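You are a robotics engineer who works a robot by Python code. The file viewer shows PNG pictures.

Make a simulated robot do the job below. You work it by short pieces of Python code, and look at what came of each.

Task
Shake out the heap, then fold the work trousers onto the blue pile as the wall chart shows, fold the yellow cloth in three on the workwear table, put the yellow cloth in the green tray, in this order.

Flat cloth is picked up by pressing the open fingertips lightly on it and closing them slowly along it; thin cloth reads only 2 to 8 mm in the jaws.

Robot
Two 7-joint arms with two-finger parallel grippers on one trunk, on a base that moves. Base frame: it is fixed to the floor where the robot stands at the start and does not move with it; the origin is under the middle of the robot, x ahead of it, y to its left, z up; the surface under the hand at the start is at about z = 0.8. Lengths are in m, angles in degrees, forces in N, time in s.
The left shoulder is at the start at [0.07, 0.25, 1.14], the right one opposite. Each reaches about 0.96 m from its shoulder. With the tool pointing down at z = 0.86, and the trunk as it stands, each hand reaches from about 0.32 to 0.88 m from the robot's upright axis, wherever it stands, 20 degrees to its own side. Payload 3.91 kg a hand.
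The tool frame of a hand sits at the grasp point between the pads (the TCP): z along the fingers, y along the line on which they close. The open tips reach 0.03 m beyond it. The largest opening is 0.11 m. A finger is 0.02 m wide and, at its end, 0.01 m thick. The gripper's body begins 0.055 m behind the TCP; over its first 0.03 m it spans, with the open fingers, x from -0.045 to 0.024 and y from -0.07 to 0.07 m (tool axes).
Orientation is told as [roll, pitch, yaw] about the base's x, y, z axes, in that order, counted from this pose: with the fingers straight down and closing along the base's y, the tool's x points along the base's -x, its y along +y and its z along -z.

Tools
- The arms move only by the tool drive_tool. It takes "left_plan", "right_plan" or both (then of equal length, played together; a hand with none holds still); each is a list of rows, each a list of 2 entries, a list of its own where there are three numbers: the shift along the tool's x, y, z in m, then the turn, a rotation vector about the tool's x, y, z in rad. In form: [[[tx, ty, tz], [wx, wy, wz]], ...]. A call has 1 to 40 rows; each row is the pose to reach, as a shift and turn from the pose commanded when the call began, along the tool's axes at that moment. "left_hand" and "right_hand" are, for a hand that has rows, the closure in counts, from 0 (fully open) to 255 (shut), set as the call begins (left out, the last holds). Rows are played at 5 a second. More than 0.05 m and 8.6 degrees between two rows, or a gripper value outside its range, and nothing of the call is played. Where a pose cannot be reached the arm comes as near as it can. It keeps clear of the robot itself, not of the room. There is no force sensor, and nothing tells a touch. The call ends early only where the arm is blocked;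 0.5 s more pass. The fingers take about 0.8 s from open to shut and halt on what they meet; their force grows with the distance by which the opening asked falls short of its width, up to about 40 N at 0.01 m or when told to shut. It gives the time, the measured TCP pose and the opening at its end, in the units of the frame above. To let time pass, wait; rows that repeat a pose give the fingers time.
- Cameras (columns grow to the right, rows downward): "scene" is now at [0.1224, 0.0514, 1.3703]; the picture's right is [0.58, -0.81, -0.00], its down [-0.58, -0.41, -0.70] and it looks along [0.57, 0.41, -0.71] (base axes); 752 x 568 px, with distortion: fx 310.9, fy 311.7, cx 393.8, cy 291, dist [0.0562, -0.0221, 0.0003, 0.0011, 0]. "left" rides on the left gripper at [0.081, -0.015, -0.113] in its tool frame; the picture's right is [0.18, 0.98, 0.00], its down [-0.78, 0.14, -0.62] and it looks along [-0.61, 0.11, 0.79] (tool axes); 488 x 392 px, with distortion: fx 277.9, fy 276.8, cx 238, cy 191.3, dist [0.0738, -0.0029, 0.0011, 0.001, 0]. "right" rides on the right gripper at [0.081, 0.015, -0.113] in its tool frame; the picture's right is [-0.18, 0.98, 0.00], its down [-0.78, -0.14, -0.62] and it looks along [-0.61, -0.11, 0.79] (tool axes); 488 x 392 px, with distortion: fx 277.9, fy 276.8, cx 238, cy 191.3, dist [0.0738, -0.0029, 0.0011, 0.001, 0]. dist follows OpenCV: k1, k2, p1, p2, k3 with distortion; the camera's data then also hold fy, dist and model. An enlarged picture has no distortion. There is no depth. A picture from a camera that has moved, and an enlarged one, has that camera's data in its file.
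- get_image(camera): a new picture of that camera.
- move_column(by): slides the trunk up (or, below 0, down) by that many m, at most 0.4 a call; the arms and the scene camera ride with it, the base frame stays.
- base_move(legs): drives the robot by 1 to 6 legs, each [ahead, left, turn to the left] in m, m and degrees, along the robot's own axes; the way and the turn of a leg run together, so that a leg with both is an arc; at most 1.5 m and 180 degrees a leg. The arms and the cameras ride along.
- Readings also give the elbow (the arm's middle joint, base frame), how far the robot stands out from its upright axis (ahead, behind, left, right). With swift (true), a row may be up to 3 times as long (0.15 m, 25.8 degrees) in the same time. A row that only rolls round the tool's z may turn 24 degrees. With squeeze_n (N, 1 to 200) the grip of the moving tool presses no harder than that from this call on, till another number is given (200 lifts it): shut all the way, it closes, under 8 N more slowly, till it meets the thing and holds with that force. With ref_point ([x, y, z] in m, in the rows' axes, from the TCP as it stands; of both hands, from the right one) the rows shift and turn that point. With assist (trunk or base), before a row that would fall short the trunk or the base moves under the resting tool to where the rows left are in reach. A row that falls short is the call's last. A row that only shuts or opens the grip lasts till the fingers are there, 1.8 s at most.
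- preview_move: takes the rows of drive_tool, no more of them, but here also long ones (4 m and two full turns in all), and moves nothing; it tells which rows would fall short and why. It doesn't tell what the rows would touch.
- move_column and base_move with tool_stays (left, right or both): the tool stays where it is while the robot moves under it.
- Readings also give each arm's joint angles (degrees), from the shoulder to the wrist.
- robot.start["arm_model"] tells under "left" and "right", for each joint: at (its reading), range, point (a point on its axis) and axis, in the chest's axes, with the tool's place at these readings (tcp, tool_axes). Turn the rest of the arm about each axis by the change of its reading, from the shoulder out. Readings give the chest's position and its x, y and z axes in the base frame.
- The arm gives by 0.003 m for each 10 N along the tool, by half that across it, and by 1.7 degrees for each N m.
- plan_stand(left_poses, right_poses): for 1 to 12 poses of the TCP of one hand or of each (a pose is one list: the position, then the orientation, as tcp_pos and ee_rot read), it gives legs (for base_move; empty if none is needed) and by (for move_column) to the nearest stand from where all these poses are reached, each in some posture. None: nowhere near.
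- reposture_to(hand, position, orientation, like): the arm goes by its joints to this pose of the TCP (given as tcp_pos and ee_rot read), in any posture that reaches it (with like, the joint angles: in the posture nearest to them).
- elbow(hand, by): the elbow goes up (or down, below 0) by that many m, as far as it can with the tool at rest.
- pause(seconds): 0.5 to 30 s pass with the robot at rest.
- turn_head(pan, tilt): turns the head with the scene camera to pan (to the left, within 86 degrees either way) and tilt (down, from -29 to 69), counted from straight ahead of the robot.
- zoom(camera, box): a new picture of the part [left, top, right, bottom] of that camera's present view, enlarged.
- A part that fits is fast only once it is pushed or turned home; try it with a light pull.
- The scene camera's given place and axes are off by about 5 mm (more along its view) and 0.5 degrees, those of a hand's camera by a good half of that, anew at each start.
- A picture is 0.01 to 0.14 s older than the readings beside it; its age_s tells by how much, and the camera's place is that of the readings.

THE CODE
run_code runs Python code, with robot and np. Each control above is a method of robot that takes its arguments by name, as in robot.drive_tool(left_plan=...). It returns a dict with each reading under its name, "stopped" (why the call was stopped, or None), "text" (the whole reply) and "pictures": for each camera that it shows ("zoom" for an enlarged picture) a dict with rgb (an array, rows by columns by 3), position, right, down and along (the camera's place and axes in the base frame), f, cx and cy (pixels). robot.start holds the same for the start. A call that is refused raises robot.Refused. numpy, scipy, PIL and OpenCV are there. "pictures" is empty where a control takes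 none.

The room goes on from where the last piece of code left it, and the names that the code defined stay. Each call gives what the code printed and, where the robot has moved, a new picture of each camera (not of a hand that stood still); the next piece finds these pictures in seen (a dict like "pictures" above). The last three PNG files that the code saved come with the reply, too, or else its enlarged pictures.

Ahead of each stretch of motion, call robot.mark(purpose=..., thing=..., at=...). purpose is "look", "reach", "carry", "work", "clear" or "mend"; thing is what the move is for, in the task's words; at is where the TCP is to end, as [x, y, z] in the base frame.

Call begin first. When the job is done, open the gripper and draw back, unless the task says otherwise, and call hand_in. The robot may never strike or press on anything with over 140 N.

Request:
begin()

```text
The code runs in /workdir/runs/start0.
clock: 0.0
left_tcp_pos: [0.4353, 0.5519, 1.1607]
left_ee_rot: [0.0, 0.2, 0.0]
left_width: 0.11
left_joint angles: [3.7, 107.2, 14.1, 102.1, 110.9, -102.9, 16.1]
left_elbow: [0.0817, 0.6332, 1.2651]
right_tcp_pos: [0.4191, 0.0694, 1.1115]
right_ee_rot: [-0.1, 0.1, 0.0]
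right_width: 0.11
right_joint angles: [89.5, 4.4, -63.9, 105.9, 97.0, -115.1, 102.9]
right_elbow: [0.4727, -0.2619, 1.1443]
trunk travel left (down, up): [-0.575, 0.365]
robot x, y, heading: [0.0006, 0.0014, -0.0]
stands out: [0.536, 0.29, 0.709, 0.336]
chest position: [0.0039, 0.0029, 1.139]
chest axes: [[1.0, 0.0, -0.0031], [0.0, 1.0, -0.0021], [0.0031, 0.0021, 1.0]]
head pan, tilt: [35.5, 45.3]
at 0 s; pictures: scene, right, left
```

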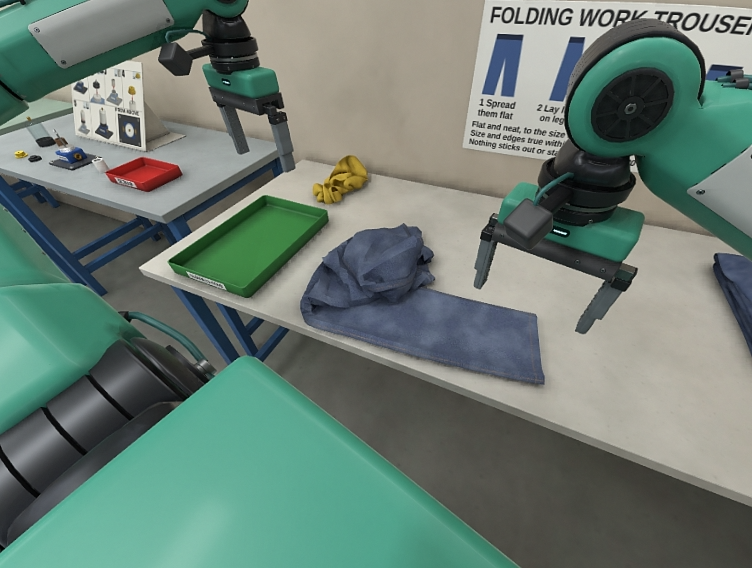

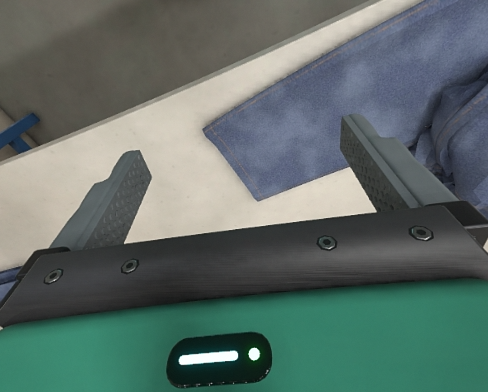

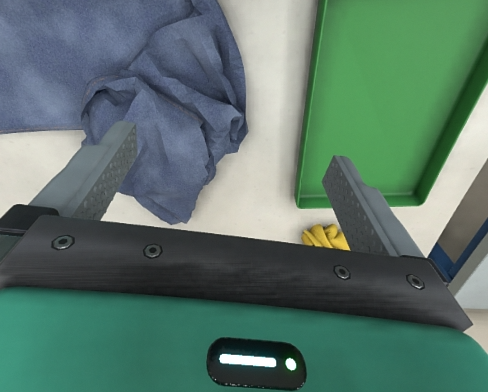

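```python
import pprint
s=robot.start
print(s.keys())
for k,v in s.items():
    if k not in('pictures','text'): print(k, v)
for c,p in s['pictures'].items():
    print(c,{k:(v if k!='rgb' else v.shape) for k,v in p.items()})
r=robot.zoom(camera='scene',box=[450,0,752,200])
r2=robot.zoom(camera='scene',box=[130,130,560,420])
```

```text
dict_keys(['stopped', 'text', 'clock', 'left_tcp_pos', 'left_ee_rot', 'left_width', 'left_joint angles', 'left_elbow', 'right_tcp_pos', 'right_ee_rot', 'right_width', 'right_joint angles', 'right_elbow', 'trunk travel left (down, up)', 'robot x, y, heading', 'stands out', 'chest position', 'chest axes', 'head pan, tilt', 'pictures', 'arm_model'])
stopped None
clock 0.0
left_tcp_pos [0.4353, 0.5519, 1.1607]
left_ee_rot [0.0, 0.2, 0.0]
left_width 0.11
left_joint angles [3.7, 107.2, 14.1, 102.1, 110.9, -102.9, 16.1]
left_elbow [0.0817, 0.6332, 1.2651]
right_tcp_pos [0.4191, 0.0694, 1.1115]
right_ee_rot [-0.1, 0.1, 0.0]
right_width 0.11
right_joint angles [89.5, 4.4, -63.9, 105.9, 97.0, -115.1, 102.9]
right_elbow [0.4727, -0.2619, 1.1443]
trunk travel left (down, up) [-0.575, 0.365]
robot x, y, heading [0.0006, 0.0014, -0.0]
stands out [0.536, 0.29, 0.709, 0.336]
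chest position [0.0039, 0.0029, 1.139]
chest axes [[1.0, 0.0, -0.0031], [0.0, 1.0, -0.0021], [0.0031, 0.0021, 1.0]]
head pan, tilt [35.5, 45.3]
arm_model {'left': {'at': [3.65, 107.19, 14.07, 102.06, 110.92, -102.94, 16.08], 'range': [[-66.0, 170.0], [-23.0, 147.0], [-147.0, 147.0], [2.0, 144.0], [-164.0, 164.0], [-115.0, 115.0], [-172.0, 172.0]], 'point': [[0.0665, 0.172, 0.0009], [0.0665, 0.2476, 0.0011], [0.0641, 0.3621, 0.0367], [0.0776, 0.628, 0.1258], [0.192, 0.6144, 0.1598], [0.4273, 0.5463, 0.2171], [0.4276, 0.5465, 0.1621]], 'axis': [[0.0, -1.0, -0.0021], [0.9978, -0.0001, 0.0668], [0.0197, -0.9547, -0.297], [0.3045, 0.2887, -0.9077], [-0.9354, 0.2703, -0.2278], [-0.2765, -0.961, -0.0049], [-0.0053, -0.0036, 1.0]], 'slides': [False, False, False, False, False, False, False], 'tcp': [0.4283, 0.547, 0.0271], 'tool_axes': [[-1.0, -0.0004, -0.0053], [-0.0004, 1.0, 0.0036], [0.0053, 0.0036, -1.0]]}, 'right': {'at': [89.48, 4.42, -63.89, 105.93, 96.95, -115.12, 102.92], 'range': [[-66.0, 170.0], [-23.0, 147.0], [-147.0, 147.0], [2.0, 144.0], [-164.0, 164.0], [-115.0, 115.0], [-172.0, 172.0]], 'point': [[0.0665, -0.1768, 0.0002], [0.0665, -0.2524, 0.0], [0.1861, -0.2617, -0.0007], [0.4667, -0.2653, 0.0064], [0.462, -0.1576, 0.0592], [0.4106, 0.0641, 0.1664], [0.4109, 0.0643, 0.1114]], 'axis': [[0.0, -1.0, -0.0021], [-0.006, 0.0021, -1.0], [0.997, -0.077, -0.0061], [-0.0285, -0.4407, 0.8972], [-0.2046, 0.8811, 0.4263], [0.9747, 0.2235, 0.0058], [0.0053, 0.0032, -1.0]], 'slides': [False, False, False, False, False, False, False], 'tcp': [0.4116, 0.0647, -0.0236], 'tool_axes': [[-1.0, 0.0, -0.0053], [0.0, 1.0, 0.0032], [0.0053, 0.0032, -1.0]]}}
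scene {'position': array([0.1224, 0.0514, 1.3703]), 'right': array([ 5.803e-01, -8.144e-01, -1.000e-04]), 'down': array([-0.5807, -0.4136, -0.7012]), 'along': array([ 0.5711,  0.4069, -0.7129]), 'f': 310.9, 'cx': 393.8, 'cy': 291.0, 'fy': 311.7, 'dist': array([ 0.0562, -0.0221,  0.0003,  0.0011,  0.    ]), 'model': 'radial', 'age_s': 0.115, 'rgb': (568, 752, 3)}
right {'position': array([0.3375, 0.084 , 1.2269]), 'right': array([ 0.177 ,  0.9842, -0.0015]), 'down': array([ 0.7761, -0.1386,  0.6152]), 'along': array([ 0.6053, -0.1101, -0.7884]), 'f': 277.9, 'cx': 238.0, 'cy': 191.3, 'fy': 276.8, 'dist': array([ 0.0738, -0.0029,  0.0011,  0.001 ,  0.    ]), 'model': 'radial', 'age_s': 0.112, 'rgb': (392, 488, 3)}
left {'position': array([0.3552, 0.5385, 1.2749]), 'right': array([-0.1786,  0.9839, -0.    ]), 'down': array([0.7764, 0.141 , 0.6143]), 'along': array([ 0.6045,  0.1097, -0.7891]), 'f': 277.9, 'cx': 238.0, 'cy': 191.3, 'fy': 276.8, 'dist': array([ 0.0738, -0.0029,  0.0011,  0.001 ,  0.    ]), 'model': 'radial', 'age_s': 0.105, 'rgb': (392, 488, 3)}
at 0 s; pictures: 002_zoom.png, 003_zoom.png
```

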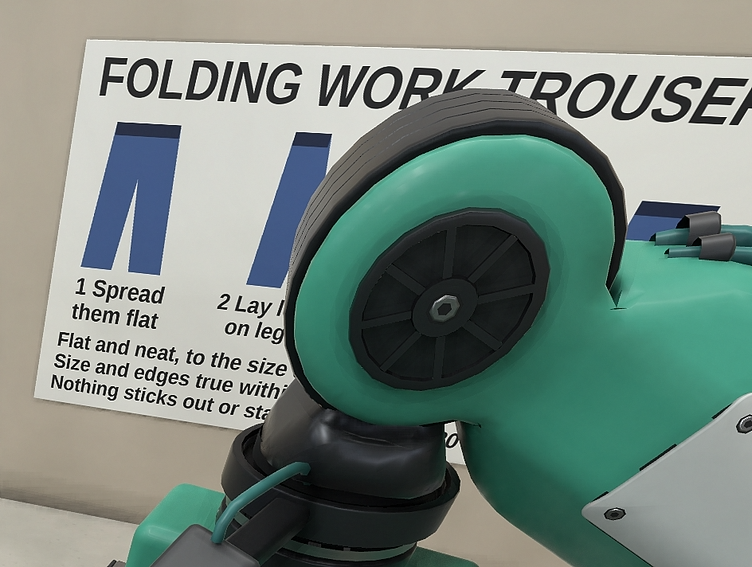

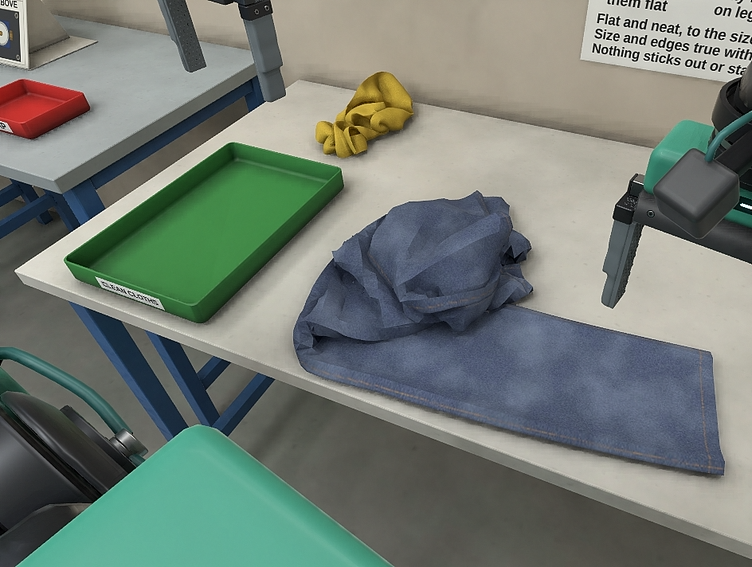

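```python
import numpy as np, cv2
from PIL import Image
from scipy.spatial.transform import Rotation as Rot
robot.mark(purpose='look',thing='wall chart and blue pile',at=s['right_tcp_pos'])
r=robot.turn_head(pan=-15,tilt=35)
print(r['text'])
```

```text
clock: 1.6
left_tcp_pos: [0.4351, 0.5519, 1.1605]
left_ee_rot: [-0.1, 0.2, 0.0]
left_width: 0.11
left_joint angles: [3.7, 107.1, 14.0, 102.1, 111.0, -103.0, 16.1]
left_elbow: [0.0817, 0.6303, 1.2651]
right_tcp_pos: [0.4187, 0.0694, 1.1117]
right_ee_rot: [-0.1, 0.1, 0.0]
right_width: 0.11
right_joint angles: [89.5, 4.4, -63.9, 105.9, 97.1, -115.2, 103.0]
right_elbow: [0.4727, -0.2619, 1.1443]
trunk travel left (down, up): [-0.575, 0.365]
robot x, y, heading: [0.0006, 0.0014, -0.0]
stands out: [0.536, 0.29, 0.709, 0.336]
chest position: [0.0039, 0.0029, 1.139]
chest axes: [[1.0, 0.0, -0.0031], [0.0, 1.0, -0.0021], [0.0031, 0.0021, 1.0]]
head pan, tilt: [-15.0, 35.0]
at 2 s; pictures: scene
```

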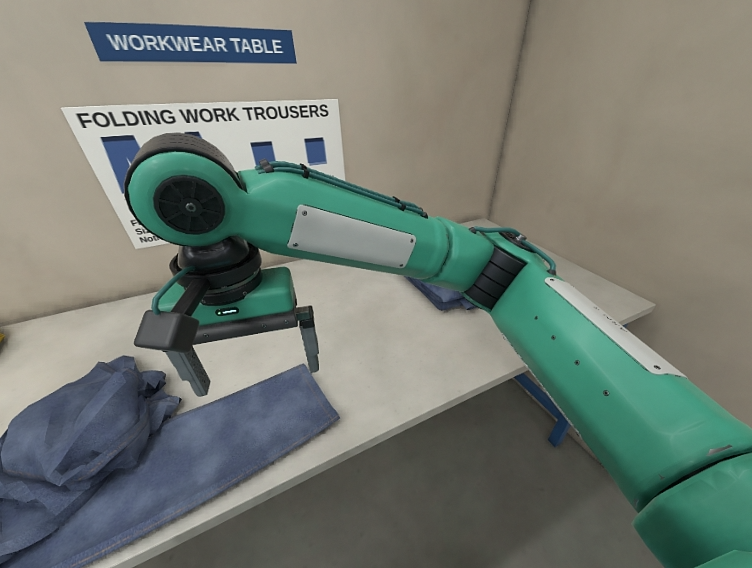

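```python
def ray(p,u,v):
    K=np.array([[p['f'],0,p['cx']],[0,p.get('fy',p['f']),p['cy']],[0,0,1]])
    d=np.array(p.get('dist',np.zeros(5)),float)
    x,y=cv2.undistortPoints(np.array([[[u,v]]],float),K,d).ravel()
    w=x*np.array(p['right'])+y*np.array(p['down'])+np.array(p['along'])
    return np.array(p['position']),w/np.linalg.norm(w)
def onz(p,u,v,z=0.8):
    o,w=ray(p,u,v); return o+w*(z-o[2])/w[2]
def proj(p,P):
    P=np.atleast_2d(P)-np.array(p['position'])
    X=np.stack([P@p['right'],P@p['down'],P@p['along']],1)
    K=np.array([[p['f'],0,p['cx']],[0,p.get('fy',p['f']),p['cy']],[0,0,1]])
    d=np.array(p.get('dist',np.zeros(5)),float)
    x=X[:,0]/X[:,2]; y=X[:,1]/X[:,2]; r2=x*x+y*y
    rad=1+d[0]*r2+d[1]*r2*r2+d[4]*r2**3
    xd=x*rad+2*d[2]*x*y+d[3]*(r2+2*x*x); yd=y*rad+d[2]*(r2+2*y*y)+2*d[3]*x*y
    out=np.stack([xd*K[0,0]+K[0,2],yd*K[1,1]+K[1,2]],1)
    out[(X[:,2]<=0.01)|(r2>3.2)]=-1e4
    return out
def tri(*obs):
    A=np.zeros((3,3));b=np.zeros(3)
    for p,u,v in obs:
        o,w=ray(p,u,v); M=np.eye(3)-np.outer(w,w); A+=M;b+=M@o
    X=np.linalg.solve(A,b)
    return X,[float(np.linalg.norm(np.cross(X-ray(*o)[0],ray(*o)[1]))) for o in obs]
np.set_printoptions(precision=4,suppress=True)
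S0=s['pictures']['scene']; R0p=s['pictures']['right']; L0p=s['pictures']['left']; S1=seen['scene']
print('hem near',tri((S0,544,384),(R0p,203,130),(S1,340,418)))
print('hem far',tri((S0,537,314),(R0p,258,201),(S1,305,364)))
for n,(p,u,v) in dict(cornerL=(S0,139,266),edge=(S0,751,497),backL=(S0,303,160),edge1=(S1,115,567),cornerR=(S1,655,306),backR=(S1,484,219),back=(S1,0,326),pile=(S1,440,308),yellow=(S0,340,185),tray1=(S0,168,265),tray2=(S0,246,297),tray3=(S0,328,220),tray4=(S0,265,198)).items():
    print(n,onz(p,u,v))
```

```text
hem near (array([ 0.5223, -0.0092,  0.8207]), [0.003787104821196426, 0.004924677237391873, 0.0037465933098843524])
hem far (array([0.6941, 0.0557, 0.8106]), [0.006307286930452128, 0.006365336278771497, 0.004554920710867781])
cornerL [0.2545 0.9971 0.8   ]
edge [ 0.5371 -0.3217  0.8   ]
backL [0.9944 1.1523 0.8   ]
edge1 [0.3881 0.3245 0.8   ]
cornerR [ 0.6719 -0.9722  0.8   ]
backR [ 1.4157 -0.8125  0.8   ]
back [1.0598 0.8487 0.8   ]
pile [ 0.8233 -0.3493  0.8   ]
yellow [0.9219 0.874  0.8   ]
tray1 [0.3013 0.9391 0.8   ]
tray2 [0.3477 0.6659 0.8   ]
tray3 [0.7201 0.7437 0.8   ]
tray4 [0.6911 1.0235 0.8   ]
at 2 s; pictures: none, as the robot has not moved
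```

```python
R0=np.diag([-1.,1,-1])
def R_of(rpy): return Rot.from_euler('xyz',rpy,degrees=True).as_matrix()@R0
def rpy_of(R): return Rot.from_matrix(R@R0.T).as_euler('xyz',degrees=True)
cmd={}; last={}
def sync(r,hands=('left','right')):
    global last
    last=r
    for h in hands: cmd[h]=(np.array(r[h+'_tcp_pos'],float),R_of(r[h+'_ee_rot']))
sync(r)
def rows_for(h,poses):
    p0,Rr=cmd[h]
    return [[(Rr.T@(p-p0)).tolist(),Rot.from_matrix(Rr.T@R).as_rotvec().tolist()] for p,R in poses]
def brief(r):
    print('t',r.get('clock'),'stopped:',r['stopped'])
    for h in('left','right'):
        print(' ',h,r[h+'_tcp_pos'],r[h+'_ee_rot'],'w',r[h+'_width'],'q',r[h+'_joint angles'],'el',r[h+'_elbow'])
    print('  base',r['robot x, y, heading'],'chest',r['chest position'])
def slerp(Ra,Rb,t): return Ra@Rot.from_rotvec(t*Rot.from_matrix(Ra.T@Rb).as_rotvec()).as_matrix()
def line(a,b,n,ease=True):
    out=[]
    for i in range(1,n+1):
        t=i/n
        if ease: t=0.5*t+0.5*(0.5-0.5*np.cos(np.pi*t))
        out.append((a[0]+(b[0]-a[0])*t,slerp(a[1],b[1],t)))
    return out
tgt=(np.array([0.42,-0.42,1.02]),R_of([0,0,0]))
P=line(cmd['right'],tgt,14)
print(robot.preview_move(right_plan=rows_for('right',P))['text'])
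```

```text
every row is in reach
at 2 s; pictures: scene
```

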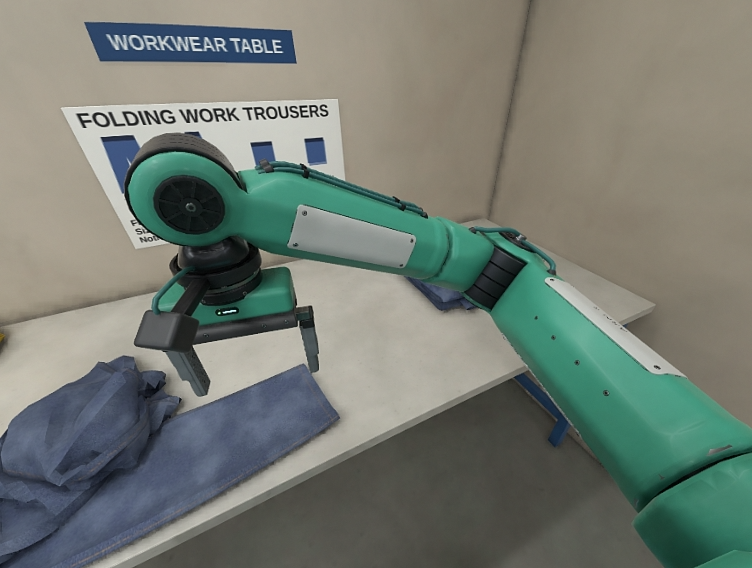

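```python
tgt=(np.array([0.42,-0.40,1.02]),R_of([0,0,0]))
P=line(cmd['right'],tgt,14)
robot.mark(purpose='look',thing='wall chart and blue pile',at=tgt[0].tolist())
r=robot.drive_tool(right_plan=rows_for('right',P)); sync(r); brief(r)
z=robot.zoom(camera='scene',box=[50,85,360,270])
```

```text
t 5.4 stopped: None
  left [0.435, 0.5518, 1.1612] [0.0, 0.2, 0.0] w 0.11 q [3.4, 107.2, 14.1, 101.8, 111.0, -102.9, 15.8] el [0.0831, 0.6316, 1.2638]
  right [0.4181, -0.4001, 1.0212] [-0.1, 0.1, 0.0] w 0.11 q [87.1, 81.9, -74.1, 126.3, 97.5, -100.8, 45.0] el [0.1475, -0.6433, 1.1427]
  base [0.0006, 0.0014, -0.0] chest [0.002, 0.0003, 1.1391]
at 5 s; pictures: scene, right, 009_zoom.png
```

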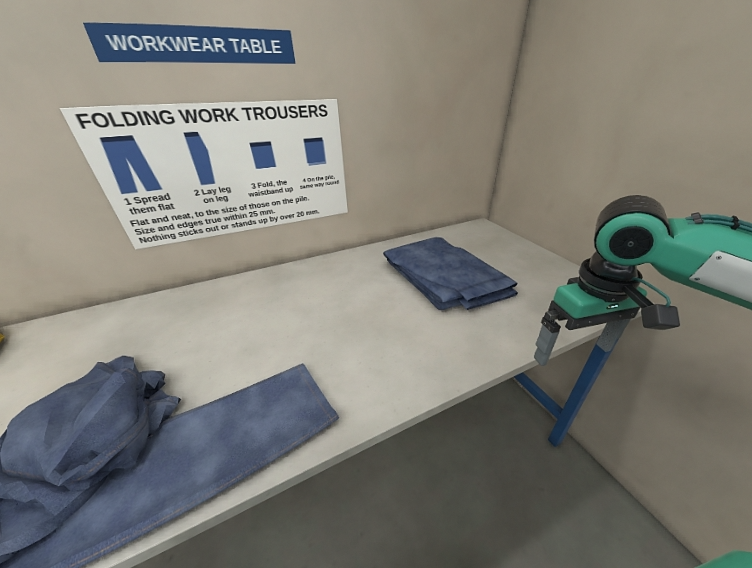

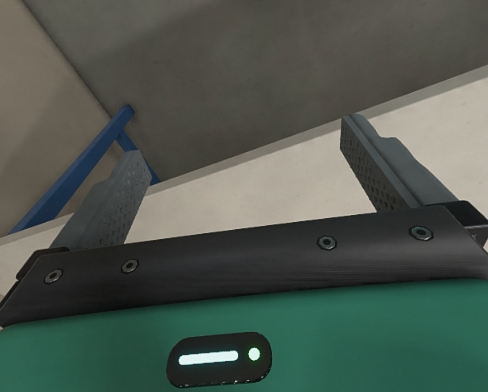

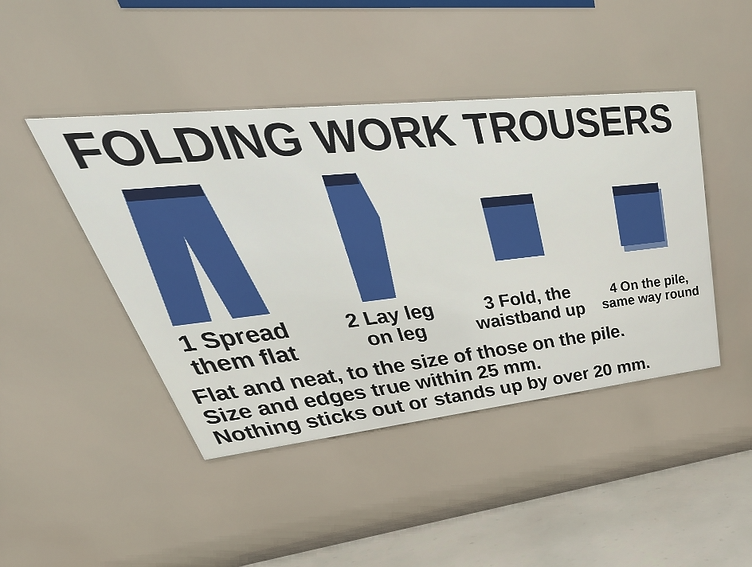

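```python
S2=seen['scene']
TH=np.radians(11.96); U=np.array([np.cos(TH),np.sin(TH),0]); V=np.array([-np.sin(TH),np.cos(TH),0]); Z=np.array([0,0,1.])
def T(u,v,z): return U*u+V*v+Z*z
def uv(P): P=np.array(P); return np.stack([P@U,P@V,P[...,2]],-1)
def topview(p,ur=(0.4,1.25),vr=(-1.1,1.0),z=0.8,res=0.002,grid=0.1,name=None):
    us=np.arange(ur[1],ur[0],-res); vs=np.arange(vr[1],vr[0],-res)
    UU,VV=np.meshgrid(us,vs,indexing='ij')
    P=UU[...,None]*U+VV[...,None]*V+Z*z
    px=proj(p,P.reshape(-1,3)).reshape(*UU.shape,2).astype(np.float32)
    im=cv2.remap(np.ascontiguousarray(p['rgb']),px[...,0],px[...,1],cv2.INTER_CUBIC)
    if grid:
        ov=im.copy()
        for u in np.arange(np.ceil(ur[0]/grid)*grid,ur[1],grid):
            y=int(round((ur[1]-u)/res)); cv2.line(ov,(0,y),(im.shape[1],y),(255,60,60),1)
        for v in np.arange(np.ceil(vr[0]/grid)*grid,vr[1],grid):
            x=int(round((vr[1]-v)/res)); cv2.line(ov,(x,0),(x,im.shape[0]),(255,60,60),1)
        im=cv2.addWeighted(im,0.7,ov,0.3,0)
        for u in np.arange(np.ceil(ur[0]/grid)*grid,ur[1],grid):
            y=int(round((ur[1]-u)/res)); cv2.putText(im,'%.2f'%u,(2,y-2),0,0.4,(255,0,0),1)
        for v in np.arange(np.ceil(vr[0]/grid)*grid,vr[1],grid):
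            x=int(round((vr[1]-v)/res)); cv2.putText(im,'%.2f'%v,(x+2,12),0,0.4,(255,0,0),1)
    if name: Image.fromarray(im).save(name)
    return im
zp=robot.zoom(camera='scene',box=[375,215,530,332])['pictures']['zoom']
Image.fromarray(zp['rgb']).save('pile.png')
a=topview(S0);b=topview(S2)
Image.fromarray(np.vstack([a,b])).save('top.png')
topview(zp,(0.6,1.2),(-0.95,-0.4),z=0.83,res=0.0008,grid=0.05,name='piletop.png')
```

```text
at 5 s; pictures: pile.png, top.png, piletop.png
```

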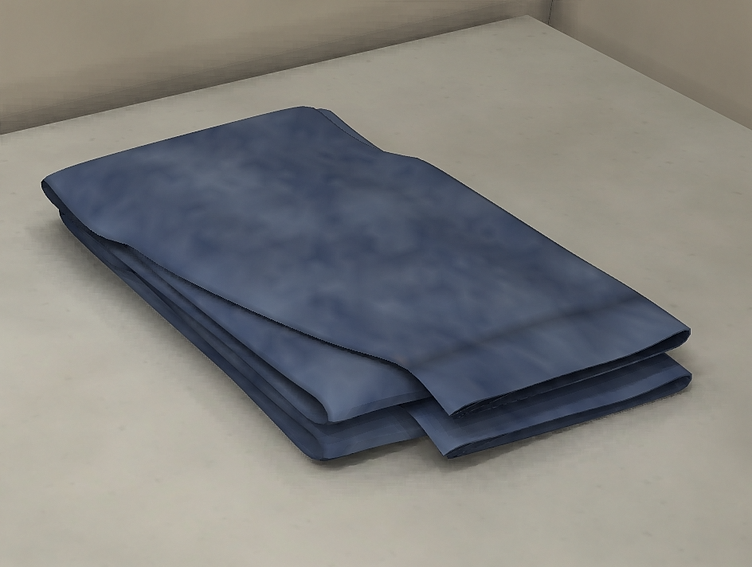

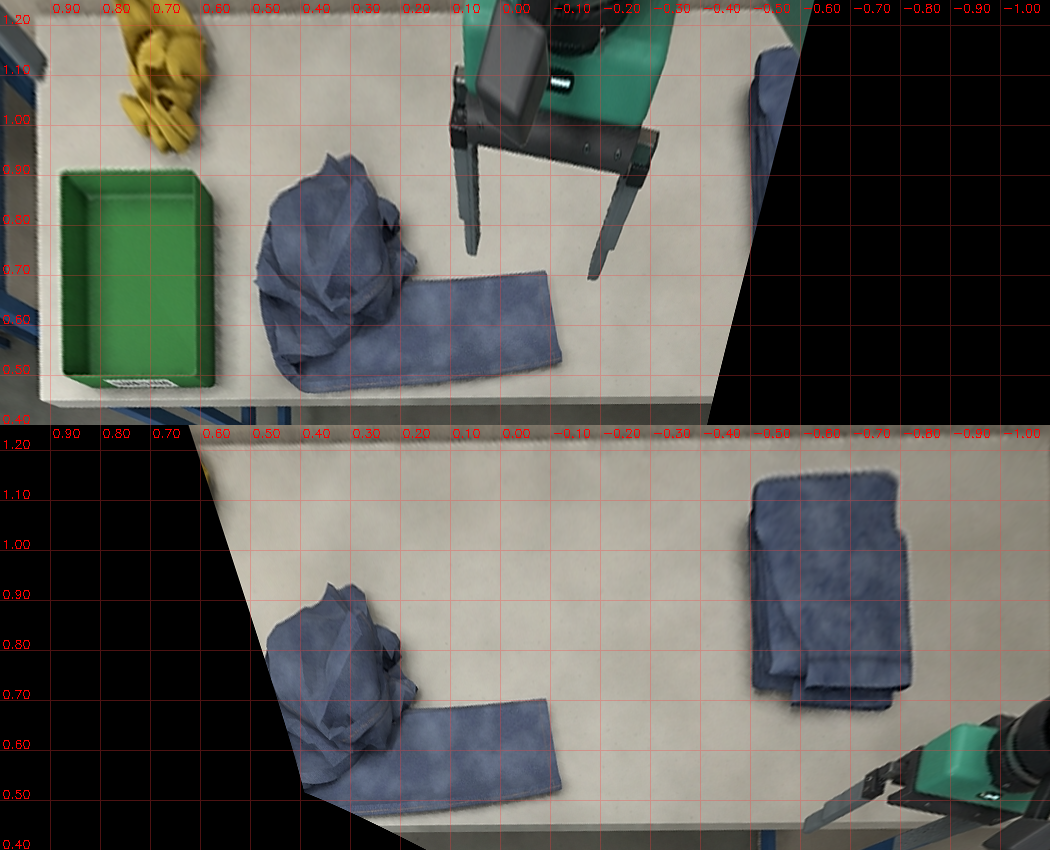

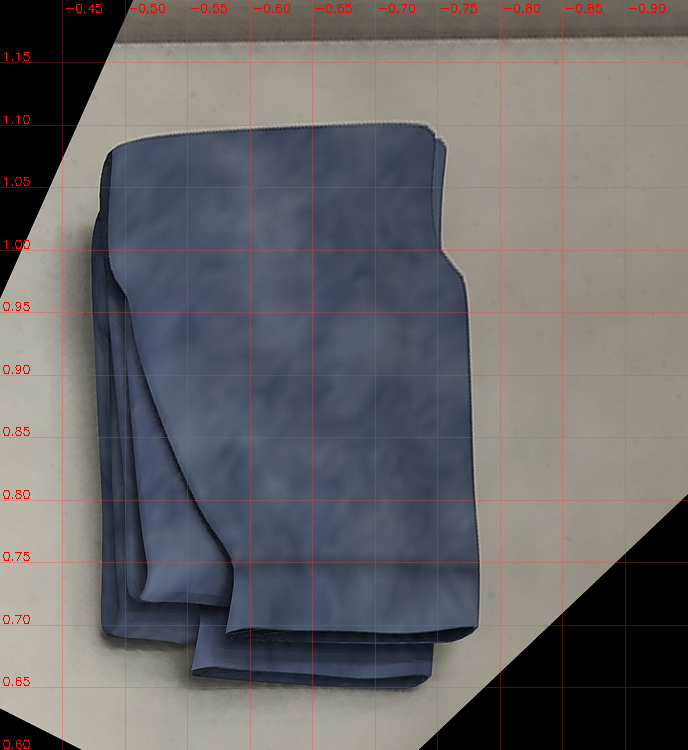

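```python
zc=z['pictures']['zoom']
zc2=robot.zoom(camera='scene',box=[85,110,345,215])['pictures']['zoom']
def wallview(p,uw=1.215,vr=(-0.35,0.65),zr=(0.9,1.5),res=0.001):
    zs=np.arange(zr[1],zr[0],-res); vs=np.arange(vr[1],vr[0],-res)
    ZZ,VV=np.meshgrid(zs,vs,indexing='ij')
    P=uw*U+VV[...,None]*V+Z*ZZ[...,None]
    px=proj(p,P.reshape(-1,3)).reshape(*ZZ.shape,2).astype(np.float32)
    return cv2.remap(np.ascontiguousarray(p['rgb']),px[...,0],px[...,1],cv2.INTER_CUBIC)
Image.fromarray(wallview(zc2,vr=(-0.45,0.5),zr=(0.9,1.45),res=0.0008)).save('chart.png')
zh=robot.zoom(camera='scene',box=[0,340,240,520])['pictures']['zoom']
Image.fromarray(zh['rgb']).save('heap.png')
zp2=robot.zoom(camera='scene',box=[378,235,478,320])['pictures']['zoom']
im=np.clip((zp2['rgb']/255.)**0.6*255,0,255).astype(np.uint8)
Image.fromarray(im).save('pile2.png')
```

```text
at 5 s; pictures: chart.png, heap.png, pile2.png
```

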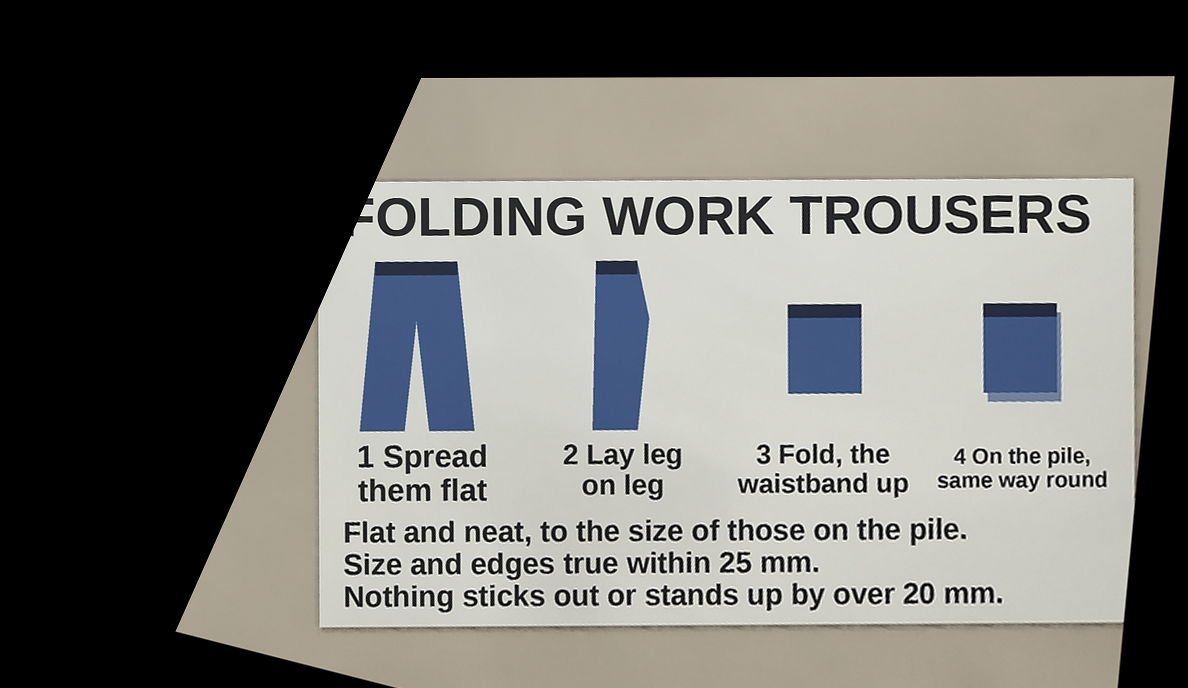

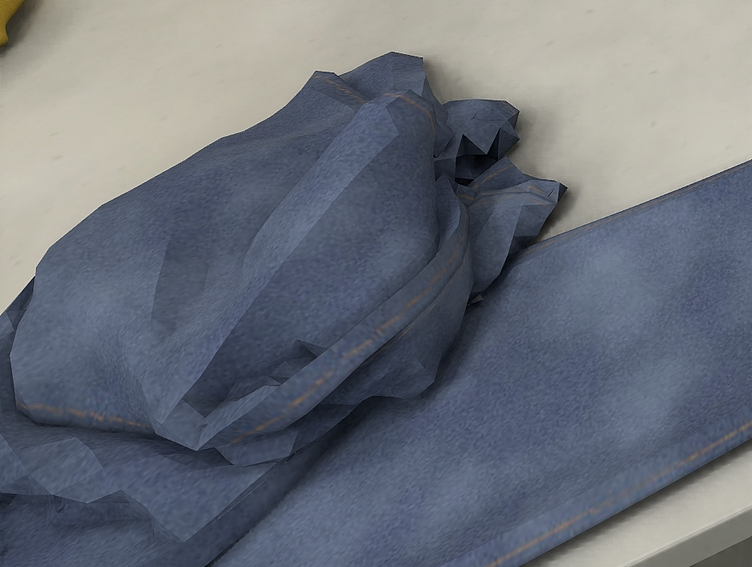

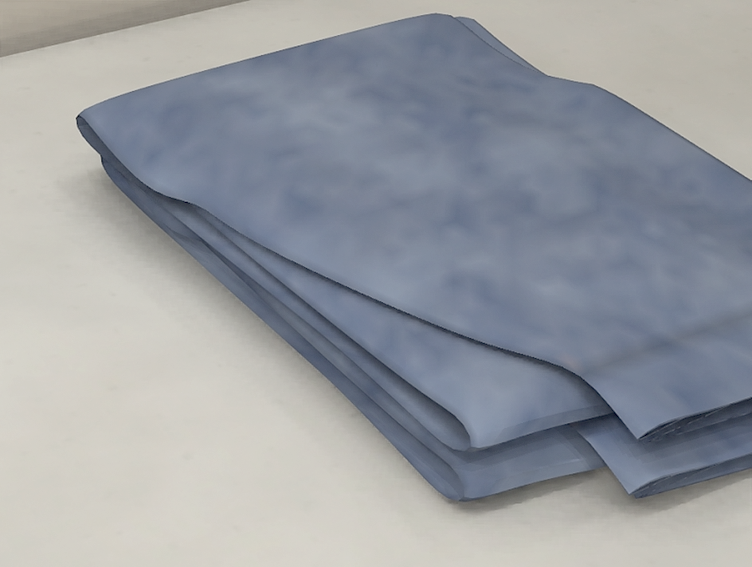

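```python
def basepose():
    x,y,h=last['robot x, y, heading']; return np.array([x,y,0.]),h
def leg_to(u,v,hd):
    p,h=basepose(); d=T(u,v,0)-p; dh=(hd+11.96)-h
    a=np.radians(h+dh/2); k=1/np.sinc(np.radians(dh)/2/np.pi)
    return [float(k*(d[0]*np.cos(a)+d[1]*np.sin(a))),float(k*(-d[0]*np.sin(a)+d[1]*np.cos(a))),float(dh)]
def where():
    p,h=basepose(); print('base uv',uv(p)[:2],'hd',round(h-11.96,1),'chest z',last['chest position'][2])
    for hh in('left','right'):
        print(' ',hh,'uvz',uv(last[hh+'_tcp_pos']),'rpy(table)',rpy_of(Rot.from_euler('z',-11.96,degrees=True).as_matrix()@R_of(last[hh+'_ee_rot'])).round(1),'w',last[hh+'_width'],'q',last[hh+'_joint angles'])
robot.mark(purpose='reach',thing='heap of work trousers',at=T(0.535,0.75,1.16).tolist())
r=robot.base_move(legs=[leg_to(0.10,0.20,0)]); sync(r); print(r['stopped']); 
r=robot.turn_head(pan=8,tilt=50); sync(r); where(); print(r['stands out'])
```

```text
None
base uv [0.1023 0.2018] hd -0.2 chest z 1.1383
  left uvz [0.5355 0.749  1.1614] rpy(table) [-0.1  0.1  0. ] w 0.11 q [3.4, 107.2, 14.1, 101.8, 111.0, -102.9, 15.8]
  right uvz [ 0.5187 -0.2029  1.0219] rpy(table) [-0.2  0.1 -0.1] w 0.11 q [87.2, 81.9, -74.1, 126.3, 97.5, -100.8, 45.0]
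[0.484, 0.29, 0.706, 0.718]
at 9 s; pictures: scene, right, left
```

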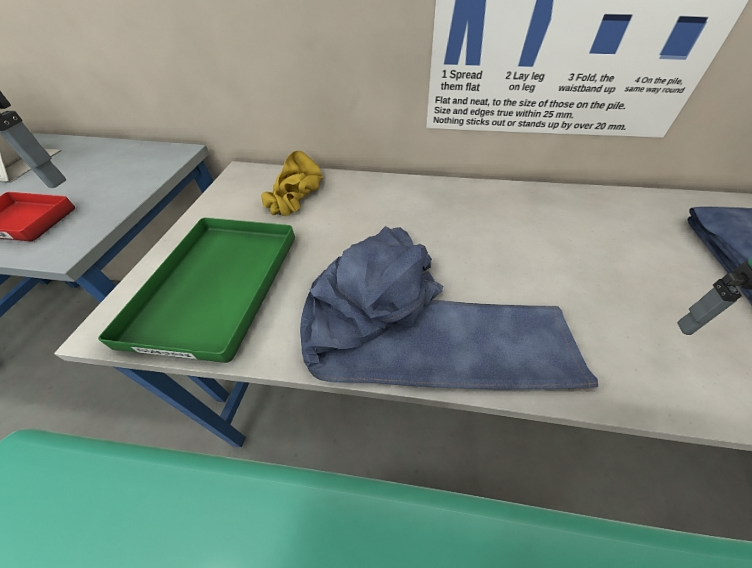

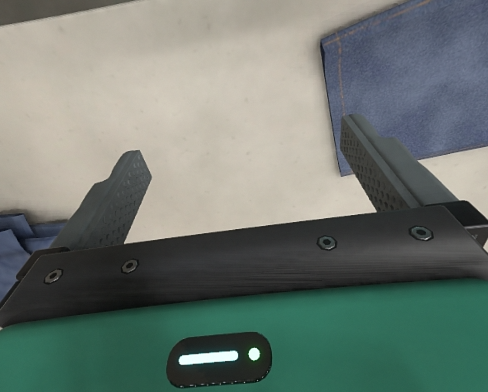

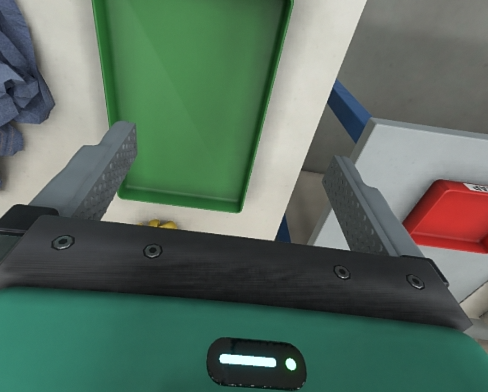

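```python
S3=seen['scene']; R3=seen['right']; L3=seen['left']
def Zm(cam,box,name,g=0.75):
    p=robot.zoom(camera=cam,box=list(box))['pictures']['zoom']
    Image.fromarray(np.clip((p['rgb']/255.)**g*255,0,255).astype(np.uint8)).save(name)
    return p
za=Zm('scene',[270,215,490,385],'a.png')
zb=Zm('scene',[345,220,470,315],'b.png')
zy=Zm('right',[290,0,488,190],'c.png')
```

```text
at 9 s; pictures: a.png, b.png, c.png
```

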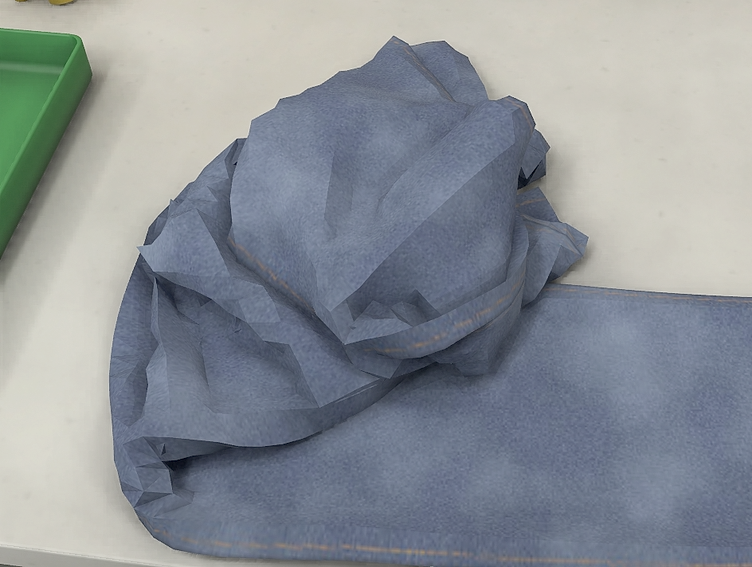

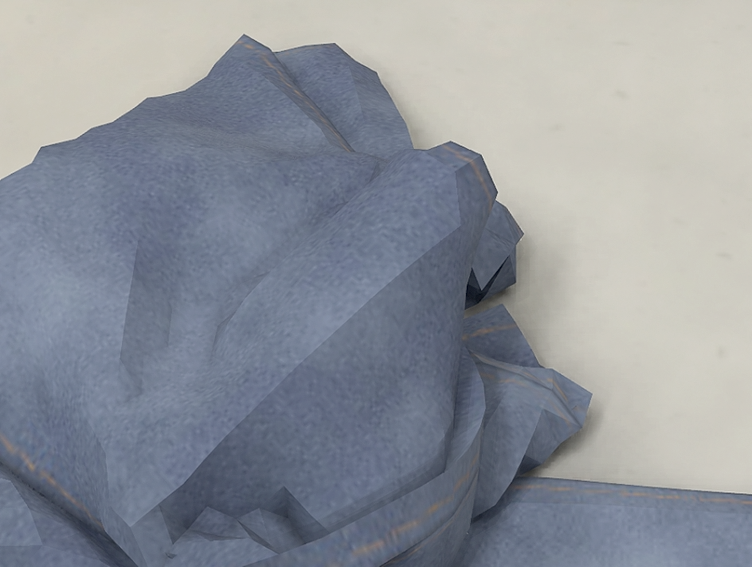

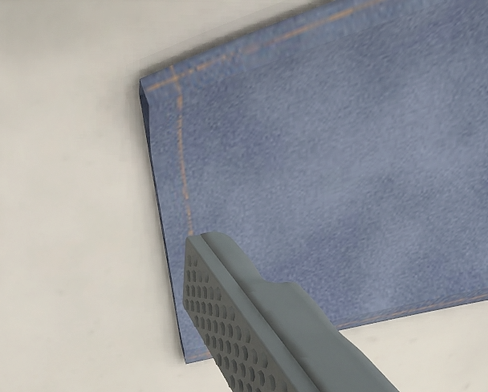

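```python
RZ=Rot.from_euler('z',11.96,degrees=True).as_matrix()
def RT(roll=0,pitch=0,yaw=0): return RZ@R_of([roll,pitch,yaw])
def W(u,v,z,roll=0,pitch=0,yaw=0): return (T(u,v,z),RT(roll,pitch,yaw))
def ang(Ra,Rb): return np.degrees(Rot.from_matrix(Ra.T@Rb).magnitude())
from scipy.ndimage import gaussian_filter1d
def build(wps,step=0.042,astep=7.0,blend=0.6,minrows=2):
    # wps: dict hand->list of poses (equal length); returns dict hand->rows of poses, with rounded corners
    hs=list(wps); n=len(wps[hs[0]])
    full={h:[cmd[h]]+list(wps[h]) for h in hs}
    d=[max(max(np.linalg.norm(full[h][i+1][0]-full[h][i][0])/step,ang(full[h][i][1],full[h][i+1][1])/astep) for h in hs)+1e-6 for i in range(n)]
    ts=np.concatenate([[0],np.cumsum(d)]); tot=ts[-1]
    pad=1.5*blend if n>1 else 0
    N=max(minrows,int(np.ceil(tot+1.0)))
    # trapezoid-like time law
    w=np.ones(N); 
    if N>=3: w[0]=0.55; w[-1]=0.45
    tt=np.cumsum(w)/w.sum()*tot
    out={}
    for h in hs:
        def at(t):
            t=min(max(t,0),tot); i=min(np.searchsorted(ts,t,side='right')-1,n-1); f=(t-ts[i])/d[i]
            a,b=full[h][i],full[h][i+1]; return a[0]+(b[0]-a[0])*f,slerp(a[1],b[1],f)
        L=[]
        for t in tt:
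            p,R=at(t); bl=min(blend,t,tot-t)
            if n>1 and bl>0: p=np.mean([at(t+k*bl)[0] for k in(-1,-.5,0,.5,1)],0)
            L.append((p,R))
        out[h]=L
    return out
def play(P,lh=None,rh=None,verbose=True,**kw):
    N=len(next(iter(P.values()))); i=0
    nch=int(np.ceil(N/40)); sz=int(np.ceil(N/nch))
    while i<N:
        a=dict(kw)
        for h in P: a[h+'_plan']=rows_for(h,P[h][i:i+sz])
        if i==0:
            if lh is not None: a['left_hand']=int(lh)
            if rh is not None: a['right_hand']=int(rh)
        r=robot.drive_tool(**a)
        global last
        last=r
        if r['stopped']:
            print('STOPPED',r['stopped']); sync(r); break
        for h in P: cmd[h]=P[h][min(i+sz,N)-1]
        i+=sz
    if verbose:
        where()
        print('  err',{h:(uv(r[h+'_tcp_pos'])-uv(cmd[h][0])).round(4).tolist() for h in P},'t',r['clock'])
    return r
def go(left=None,right=None,lh=None,rh=None,step=0.042,astep=7.0,blend=0.6,verbose=True,**kw):
    wps={}
    if left is not None: wps['left']=left
    if right is not None: wps['right']=right
    return play(build(wps,step,astep,blend),lh,rh,verbose,**kw)
def pv(left=None,right=None):
    wps={}
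    if left is not None: wps['left']=left
    if right is not None: wps['right']=right
    print(robot.preview_move(**{h+'_plan':rows_for(h,wps[h]) for h in wps})['text'])
def mark(p,t,w): robot.mark(purpose=p,thing=t,at=[float(x) for x in (w[0] if isinstance(w,tuple) else w)])
def grip(lh=None,rh=None,n=1,**kw):
    P={}
    if lh is not None: P['left']=[cmd['left']]*n
    if rh is not None: P['right']=[cmd['right']]*n
    return play(P,lh,rh,**kw)
def cnt(w): return int(round(255*(1-w/0.11)))
w=W(0.68,0.33,1.10,0,0,0)
mark('reach','heap of work trousers',w)
r=go(left=[w])
```

```text
base uv [0.1023 0.2018] hd -0.2 chest z 1.1377
  left uvz [0.6789 0.3322 1.1005] rpy(table) [-0.1  0.1  0. ] w 0.11 q [-65.9, 146.4, 80.4, 97.4, 110.2, -91.4, 62.4]
  right uvz [ 0.5191 -0.2038  1.0222] rpy(table) [-0.1  0.1 -0.1] w 0.11 q [87.2, 82.0, -74.0, 126.4, 97.6, -100.9, 45.1]
  err {'left': [-0.0011, 0.0022, 0.0005]} t 12.4
at 12 s; pictures: scene, left
```

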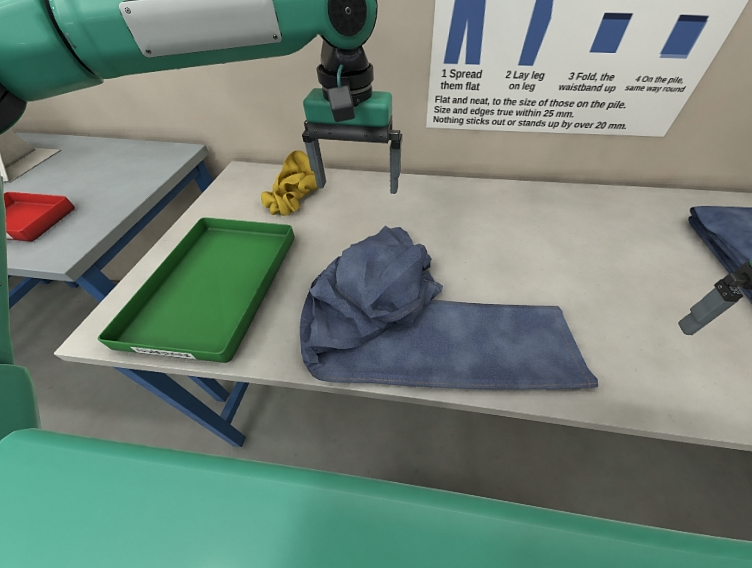

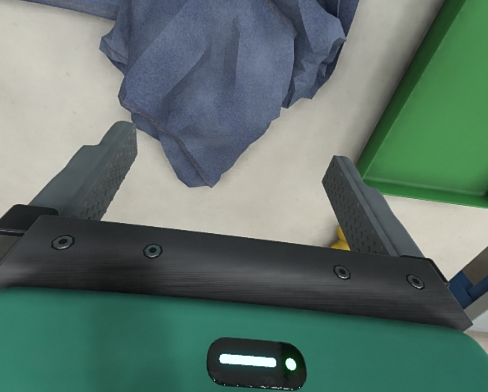

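```python
L4=seen['left']; S4=seen['scene']
zl=Zm('left',[80,0,370,200],'a.png')
AM=s['arm_model']
def fk(h,q,pts=False):
    m=AM[h]; R=np.eye(3); t=np.zeros(3); P=[];A=[]
    for i in range(7):
        a=np.array(m['axis'][i]);a=a/np.linalg.norm(a); p=np.array(m['point'][i])
        P.append(R@p+t);A.append(R@a)
        Ri=Rot.from_rotvec(a*np.radians(q[i]-m['at'][i])).as_matrix()
        t=R@(p-Ri@p)+t; R=R@Ri
    pos=R@np.array(m['tcp'])+t; Rt=R@np.array(m['tool_axes']).T
    return (pos,Rt,np.array(P),np.array(A)) if pts else (pos,Rt)
def chest(r=None):
    r=r or last
    return np.array(r['chest position']),np.array(r['chest axes']).T
def chest_at(u,v,hd,z): return T(u,v,z),Rot.from_euler('z',11.96+hd,degrees=True).as_matrix()
c,C=chest()
for h in('left','right'):
    p,R=fk(h,last[h+'_joint angles']); print(c+C@p,last[h+'_tcp_pos'],ang(C@R,R_of(last[h+'_ee_rot'])))
from scipy.optimize import least_squares
def ik(h,pose,ch=None,q0=None,qn=None,wn=0.0005,margin=3):
    c,C=ch or chest(); p=C.T@(pose[0]-c); R=C.T@pose[1]
    rg=np.array(AM[h]['range']); lo=rg[:,0]+margin; hi=rg[:,1]-margin
    q=np.clip(np.array(q0 if q0 is not None else last[h+'_joint angles'],float),lo,hi)
    qn=q.copy() if qn is None else np.array(qn,float)
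    for it in range(120):
        pp,RR,P,A=fk(h,q,True)
        e=np.concatenate([p-pp,0.3*Rot.from_matrix(R@RR.T).as_rotvec()])
        J=np.vstack([np.cross(A,pp-P).T,0.3*A.T])
        if np.linalg.norm(e)<2e-4 and it>25: break
        free=np.ones(7,bool)
        for k in range(3):
            Jf=J*free; Ji=Jf.T@np.linalg.inv(Jf@Jf.T+1e-4*np.eye(6))
            dq=Ji@e+((np.eye(7)-Ji@Jf)@(np.radians(qn-q)*free*0.2) if it<20 else 0)
            bad=((q<=lo+1e-6)&(dq<0))|((q>=hi-1e-6)&(dq>0))
            if not (bad&free).any(): break
            free&=~bad
        dq=np.degrees(dq); dq*=min(1,20/(np.abs(dq).max()+1e-9)); q=np.clip(q+dq,lo,hi)
    pp,RR,P,A=fk(h,q,True)
    return q.round(1),round(float(np.linalg.norm(p-pp)),4),round(ang(R,RR),1),uv(c+C@P[3]).round(2)
QN=[75,45,-60,90,80,-90,45]
for w in [W(0.72,0.33,0.88),W(0.68,0.33,1.1),W(0.6,0.33,1.4,0,-60,0),W(0.6,0.33,1.6,0,-90,0)]:
    print(ik('left',w,q0=QN))
print(last['left_elbow'],uv(last['left_elbow']))
print(tri((S4,386,226),(L4,210,187)))
print(uv(tri((S4,386,226),(L4,210,187))[0]))
```

```text
[0.5923 0.4624 1.1025] [0.5953, 0.4657, 1.1005] 0.3090534718138405
[ 0.5474 -0.0951  1.0209] [0.5501, -0.0918, 1.0222] 0.23479808703085447
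(array([ 70.5,  30.5, -72.3,  91.9,  73.5, -97.6,  57.8]), 0.0, np.float64(0.0), array([0.51, 0.63, 1.03]))
(array([  90.6,   31.2,  -67.9,   96.6,   93.3, -112. ,   66.2]), 0.0, np.float64(0.0), array([0.52, 0.64, 1.15]))
(array([ 116.5,   32.5,  -56.8,  113.2,   68.1, -112. ,   68.3]), 0.0, np.float64(0.0), array([0.48, 0.64, 1.3 ]))
(array([127.5,  27.9, -55.4,  98.9,  46. , -98.6,  53.2]), 0.0, np.float64(0.0), array([0.45, 0.62, 1.37]))
[0.3439, 0.7402, 1.2746] [0.4898 0.6529 1.2746]
(array([0.7979, 0.497 , 0.8407]), [0.0009403788515828274, 0.0009403788515828398])
[0.8835 0.3209 0.8407]
at 12 s; pictures: a.png
```

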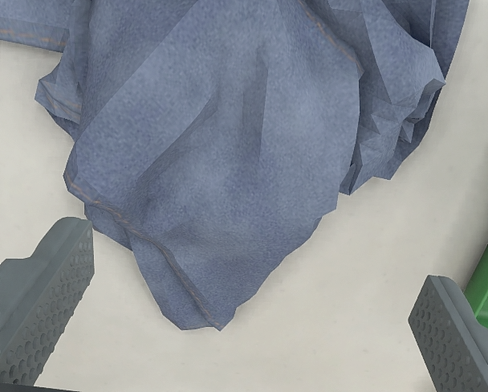

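```python
for a,b in [((510,98),(66,180)),((232,238),(360,75)),((395,37),(222,330)),((588,238),(36,97)),((138,248),(444,80))]:
    X,e=tri((za,*a),(zl,*b)); print(uv(X),e)
for zz in (0.86,0.9):
  print(uv(onz(za,430,190,zz)),uv(onz(zl,170,90,zz)))
zy=Zm('scene',[245,140,345,222],'b.png')
Image.fromarray(np.hstack([topview(L4,(0.55,1.0),(0.1,0.55),z=0.89,res=0.001,grid=0.05),topview(za,(0.55,1.0),(0.1,0.55),z=0.89,res=0.001,grid=0.05)])).save('a.png')
```

```text
[0.7155 0.2221 0.9378] [0.0007958631009104568, 0.0007958631009103355]
[0.6429 0.3884 0.8638] [0.000643955854373901, 0.0006439558543738865]
[0.888  0.3245 0.8363] [0.0022473410024501568, 0.0022473410024501125]
[0.7045 0.1635 0.8275] [0.001988540983476125, 0.0019885409834762015]
[0.6373 0.4495 0.8505] [0.0006300128308964716, 0.0006300128308966715]
[0.7051 0.2699 0.86  ] [0.6743 0.2672 0.86  ]
[0.6675 0.2651 0.9   ] [0.6657 0.2729 0.9   ]
at 12 s; pictures: b.png, a.png
```

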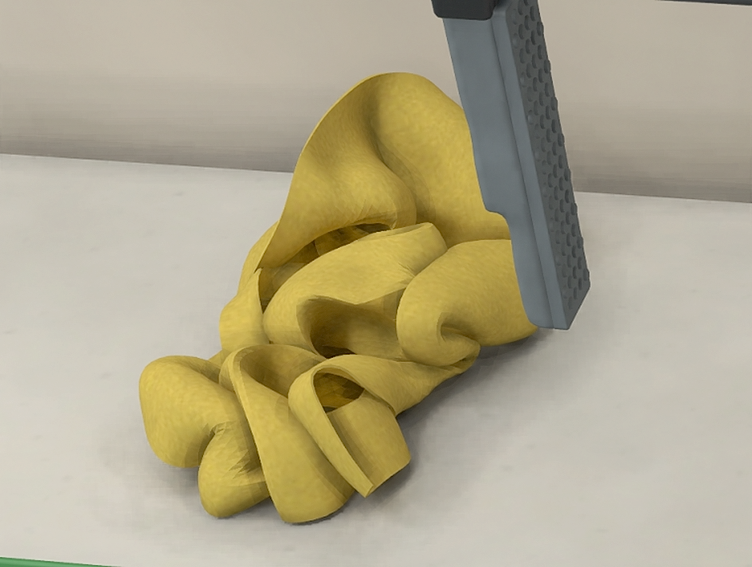

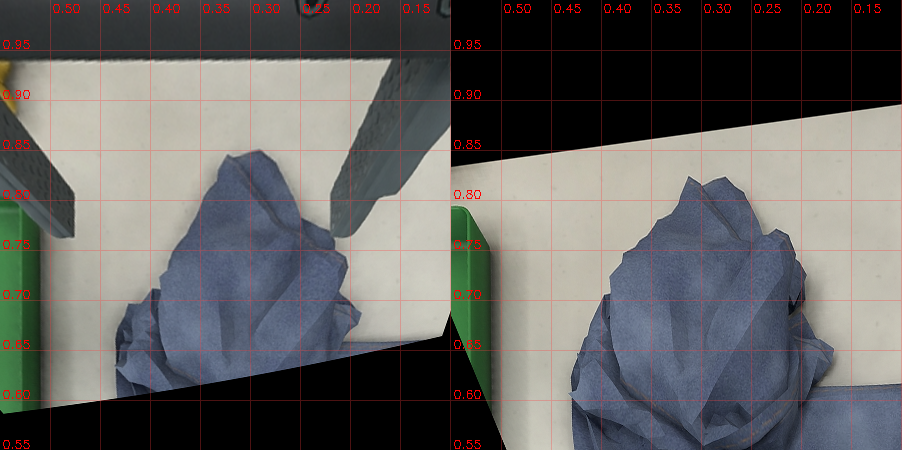

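```python
def repost(h,w,like):
    r=robot.reposture_to(hand=h,position=w[0].tolist(),orientation=rpy_of(w[1]).tolist(),like=[float(x) for x in like])
    global last
    last=r
    if r['stopped']: print('STOPPED',r['stopped']); sync(r)
    else: cmd[h]=w
    where(); return r
w=W(0.68,0.255,1.04,0,0,-40); wg=W(0.68,0.255,0.895,0,0,-40)
q=ik('left',w,q0=QN); print(q)
mark('reach','heap of work trousers',wg)
r=repost('left',w,q[0])
```

```text
(array([  84.8,   22.6,  -69.3,   95. ,   86.7, -108.8,   31.1]), 0.0, np.float64(0.0), array([0.55, 0.58, 1.11]))
Traceback (most recent call last):
  File "code13", line 12, in <module>
    r=repost('left',w,q[0])
  File "code13", line 3, in repost
    r=robot.reposture_to(hand=h,position=w[0].tolist(),orientation=rpy_of(w[1]).tolist(),like=[float(x) for x in like])
Refused: it found no way there; nothing moved
at 12 s; pictures: scene
```

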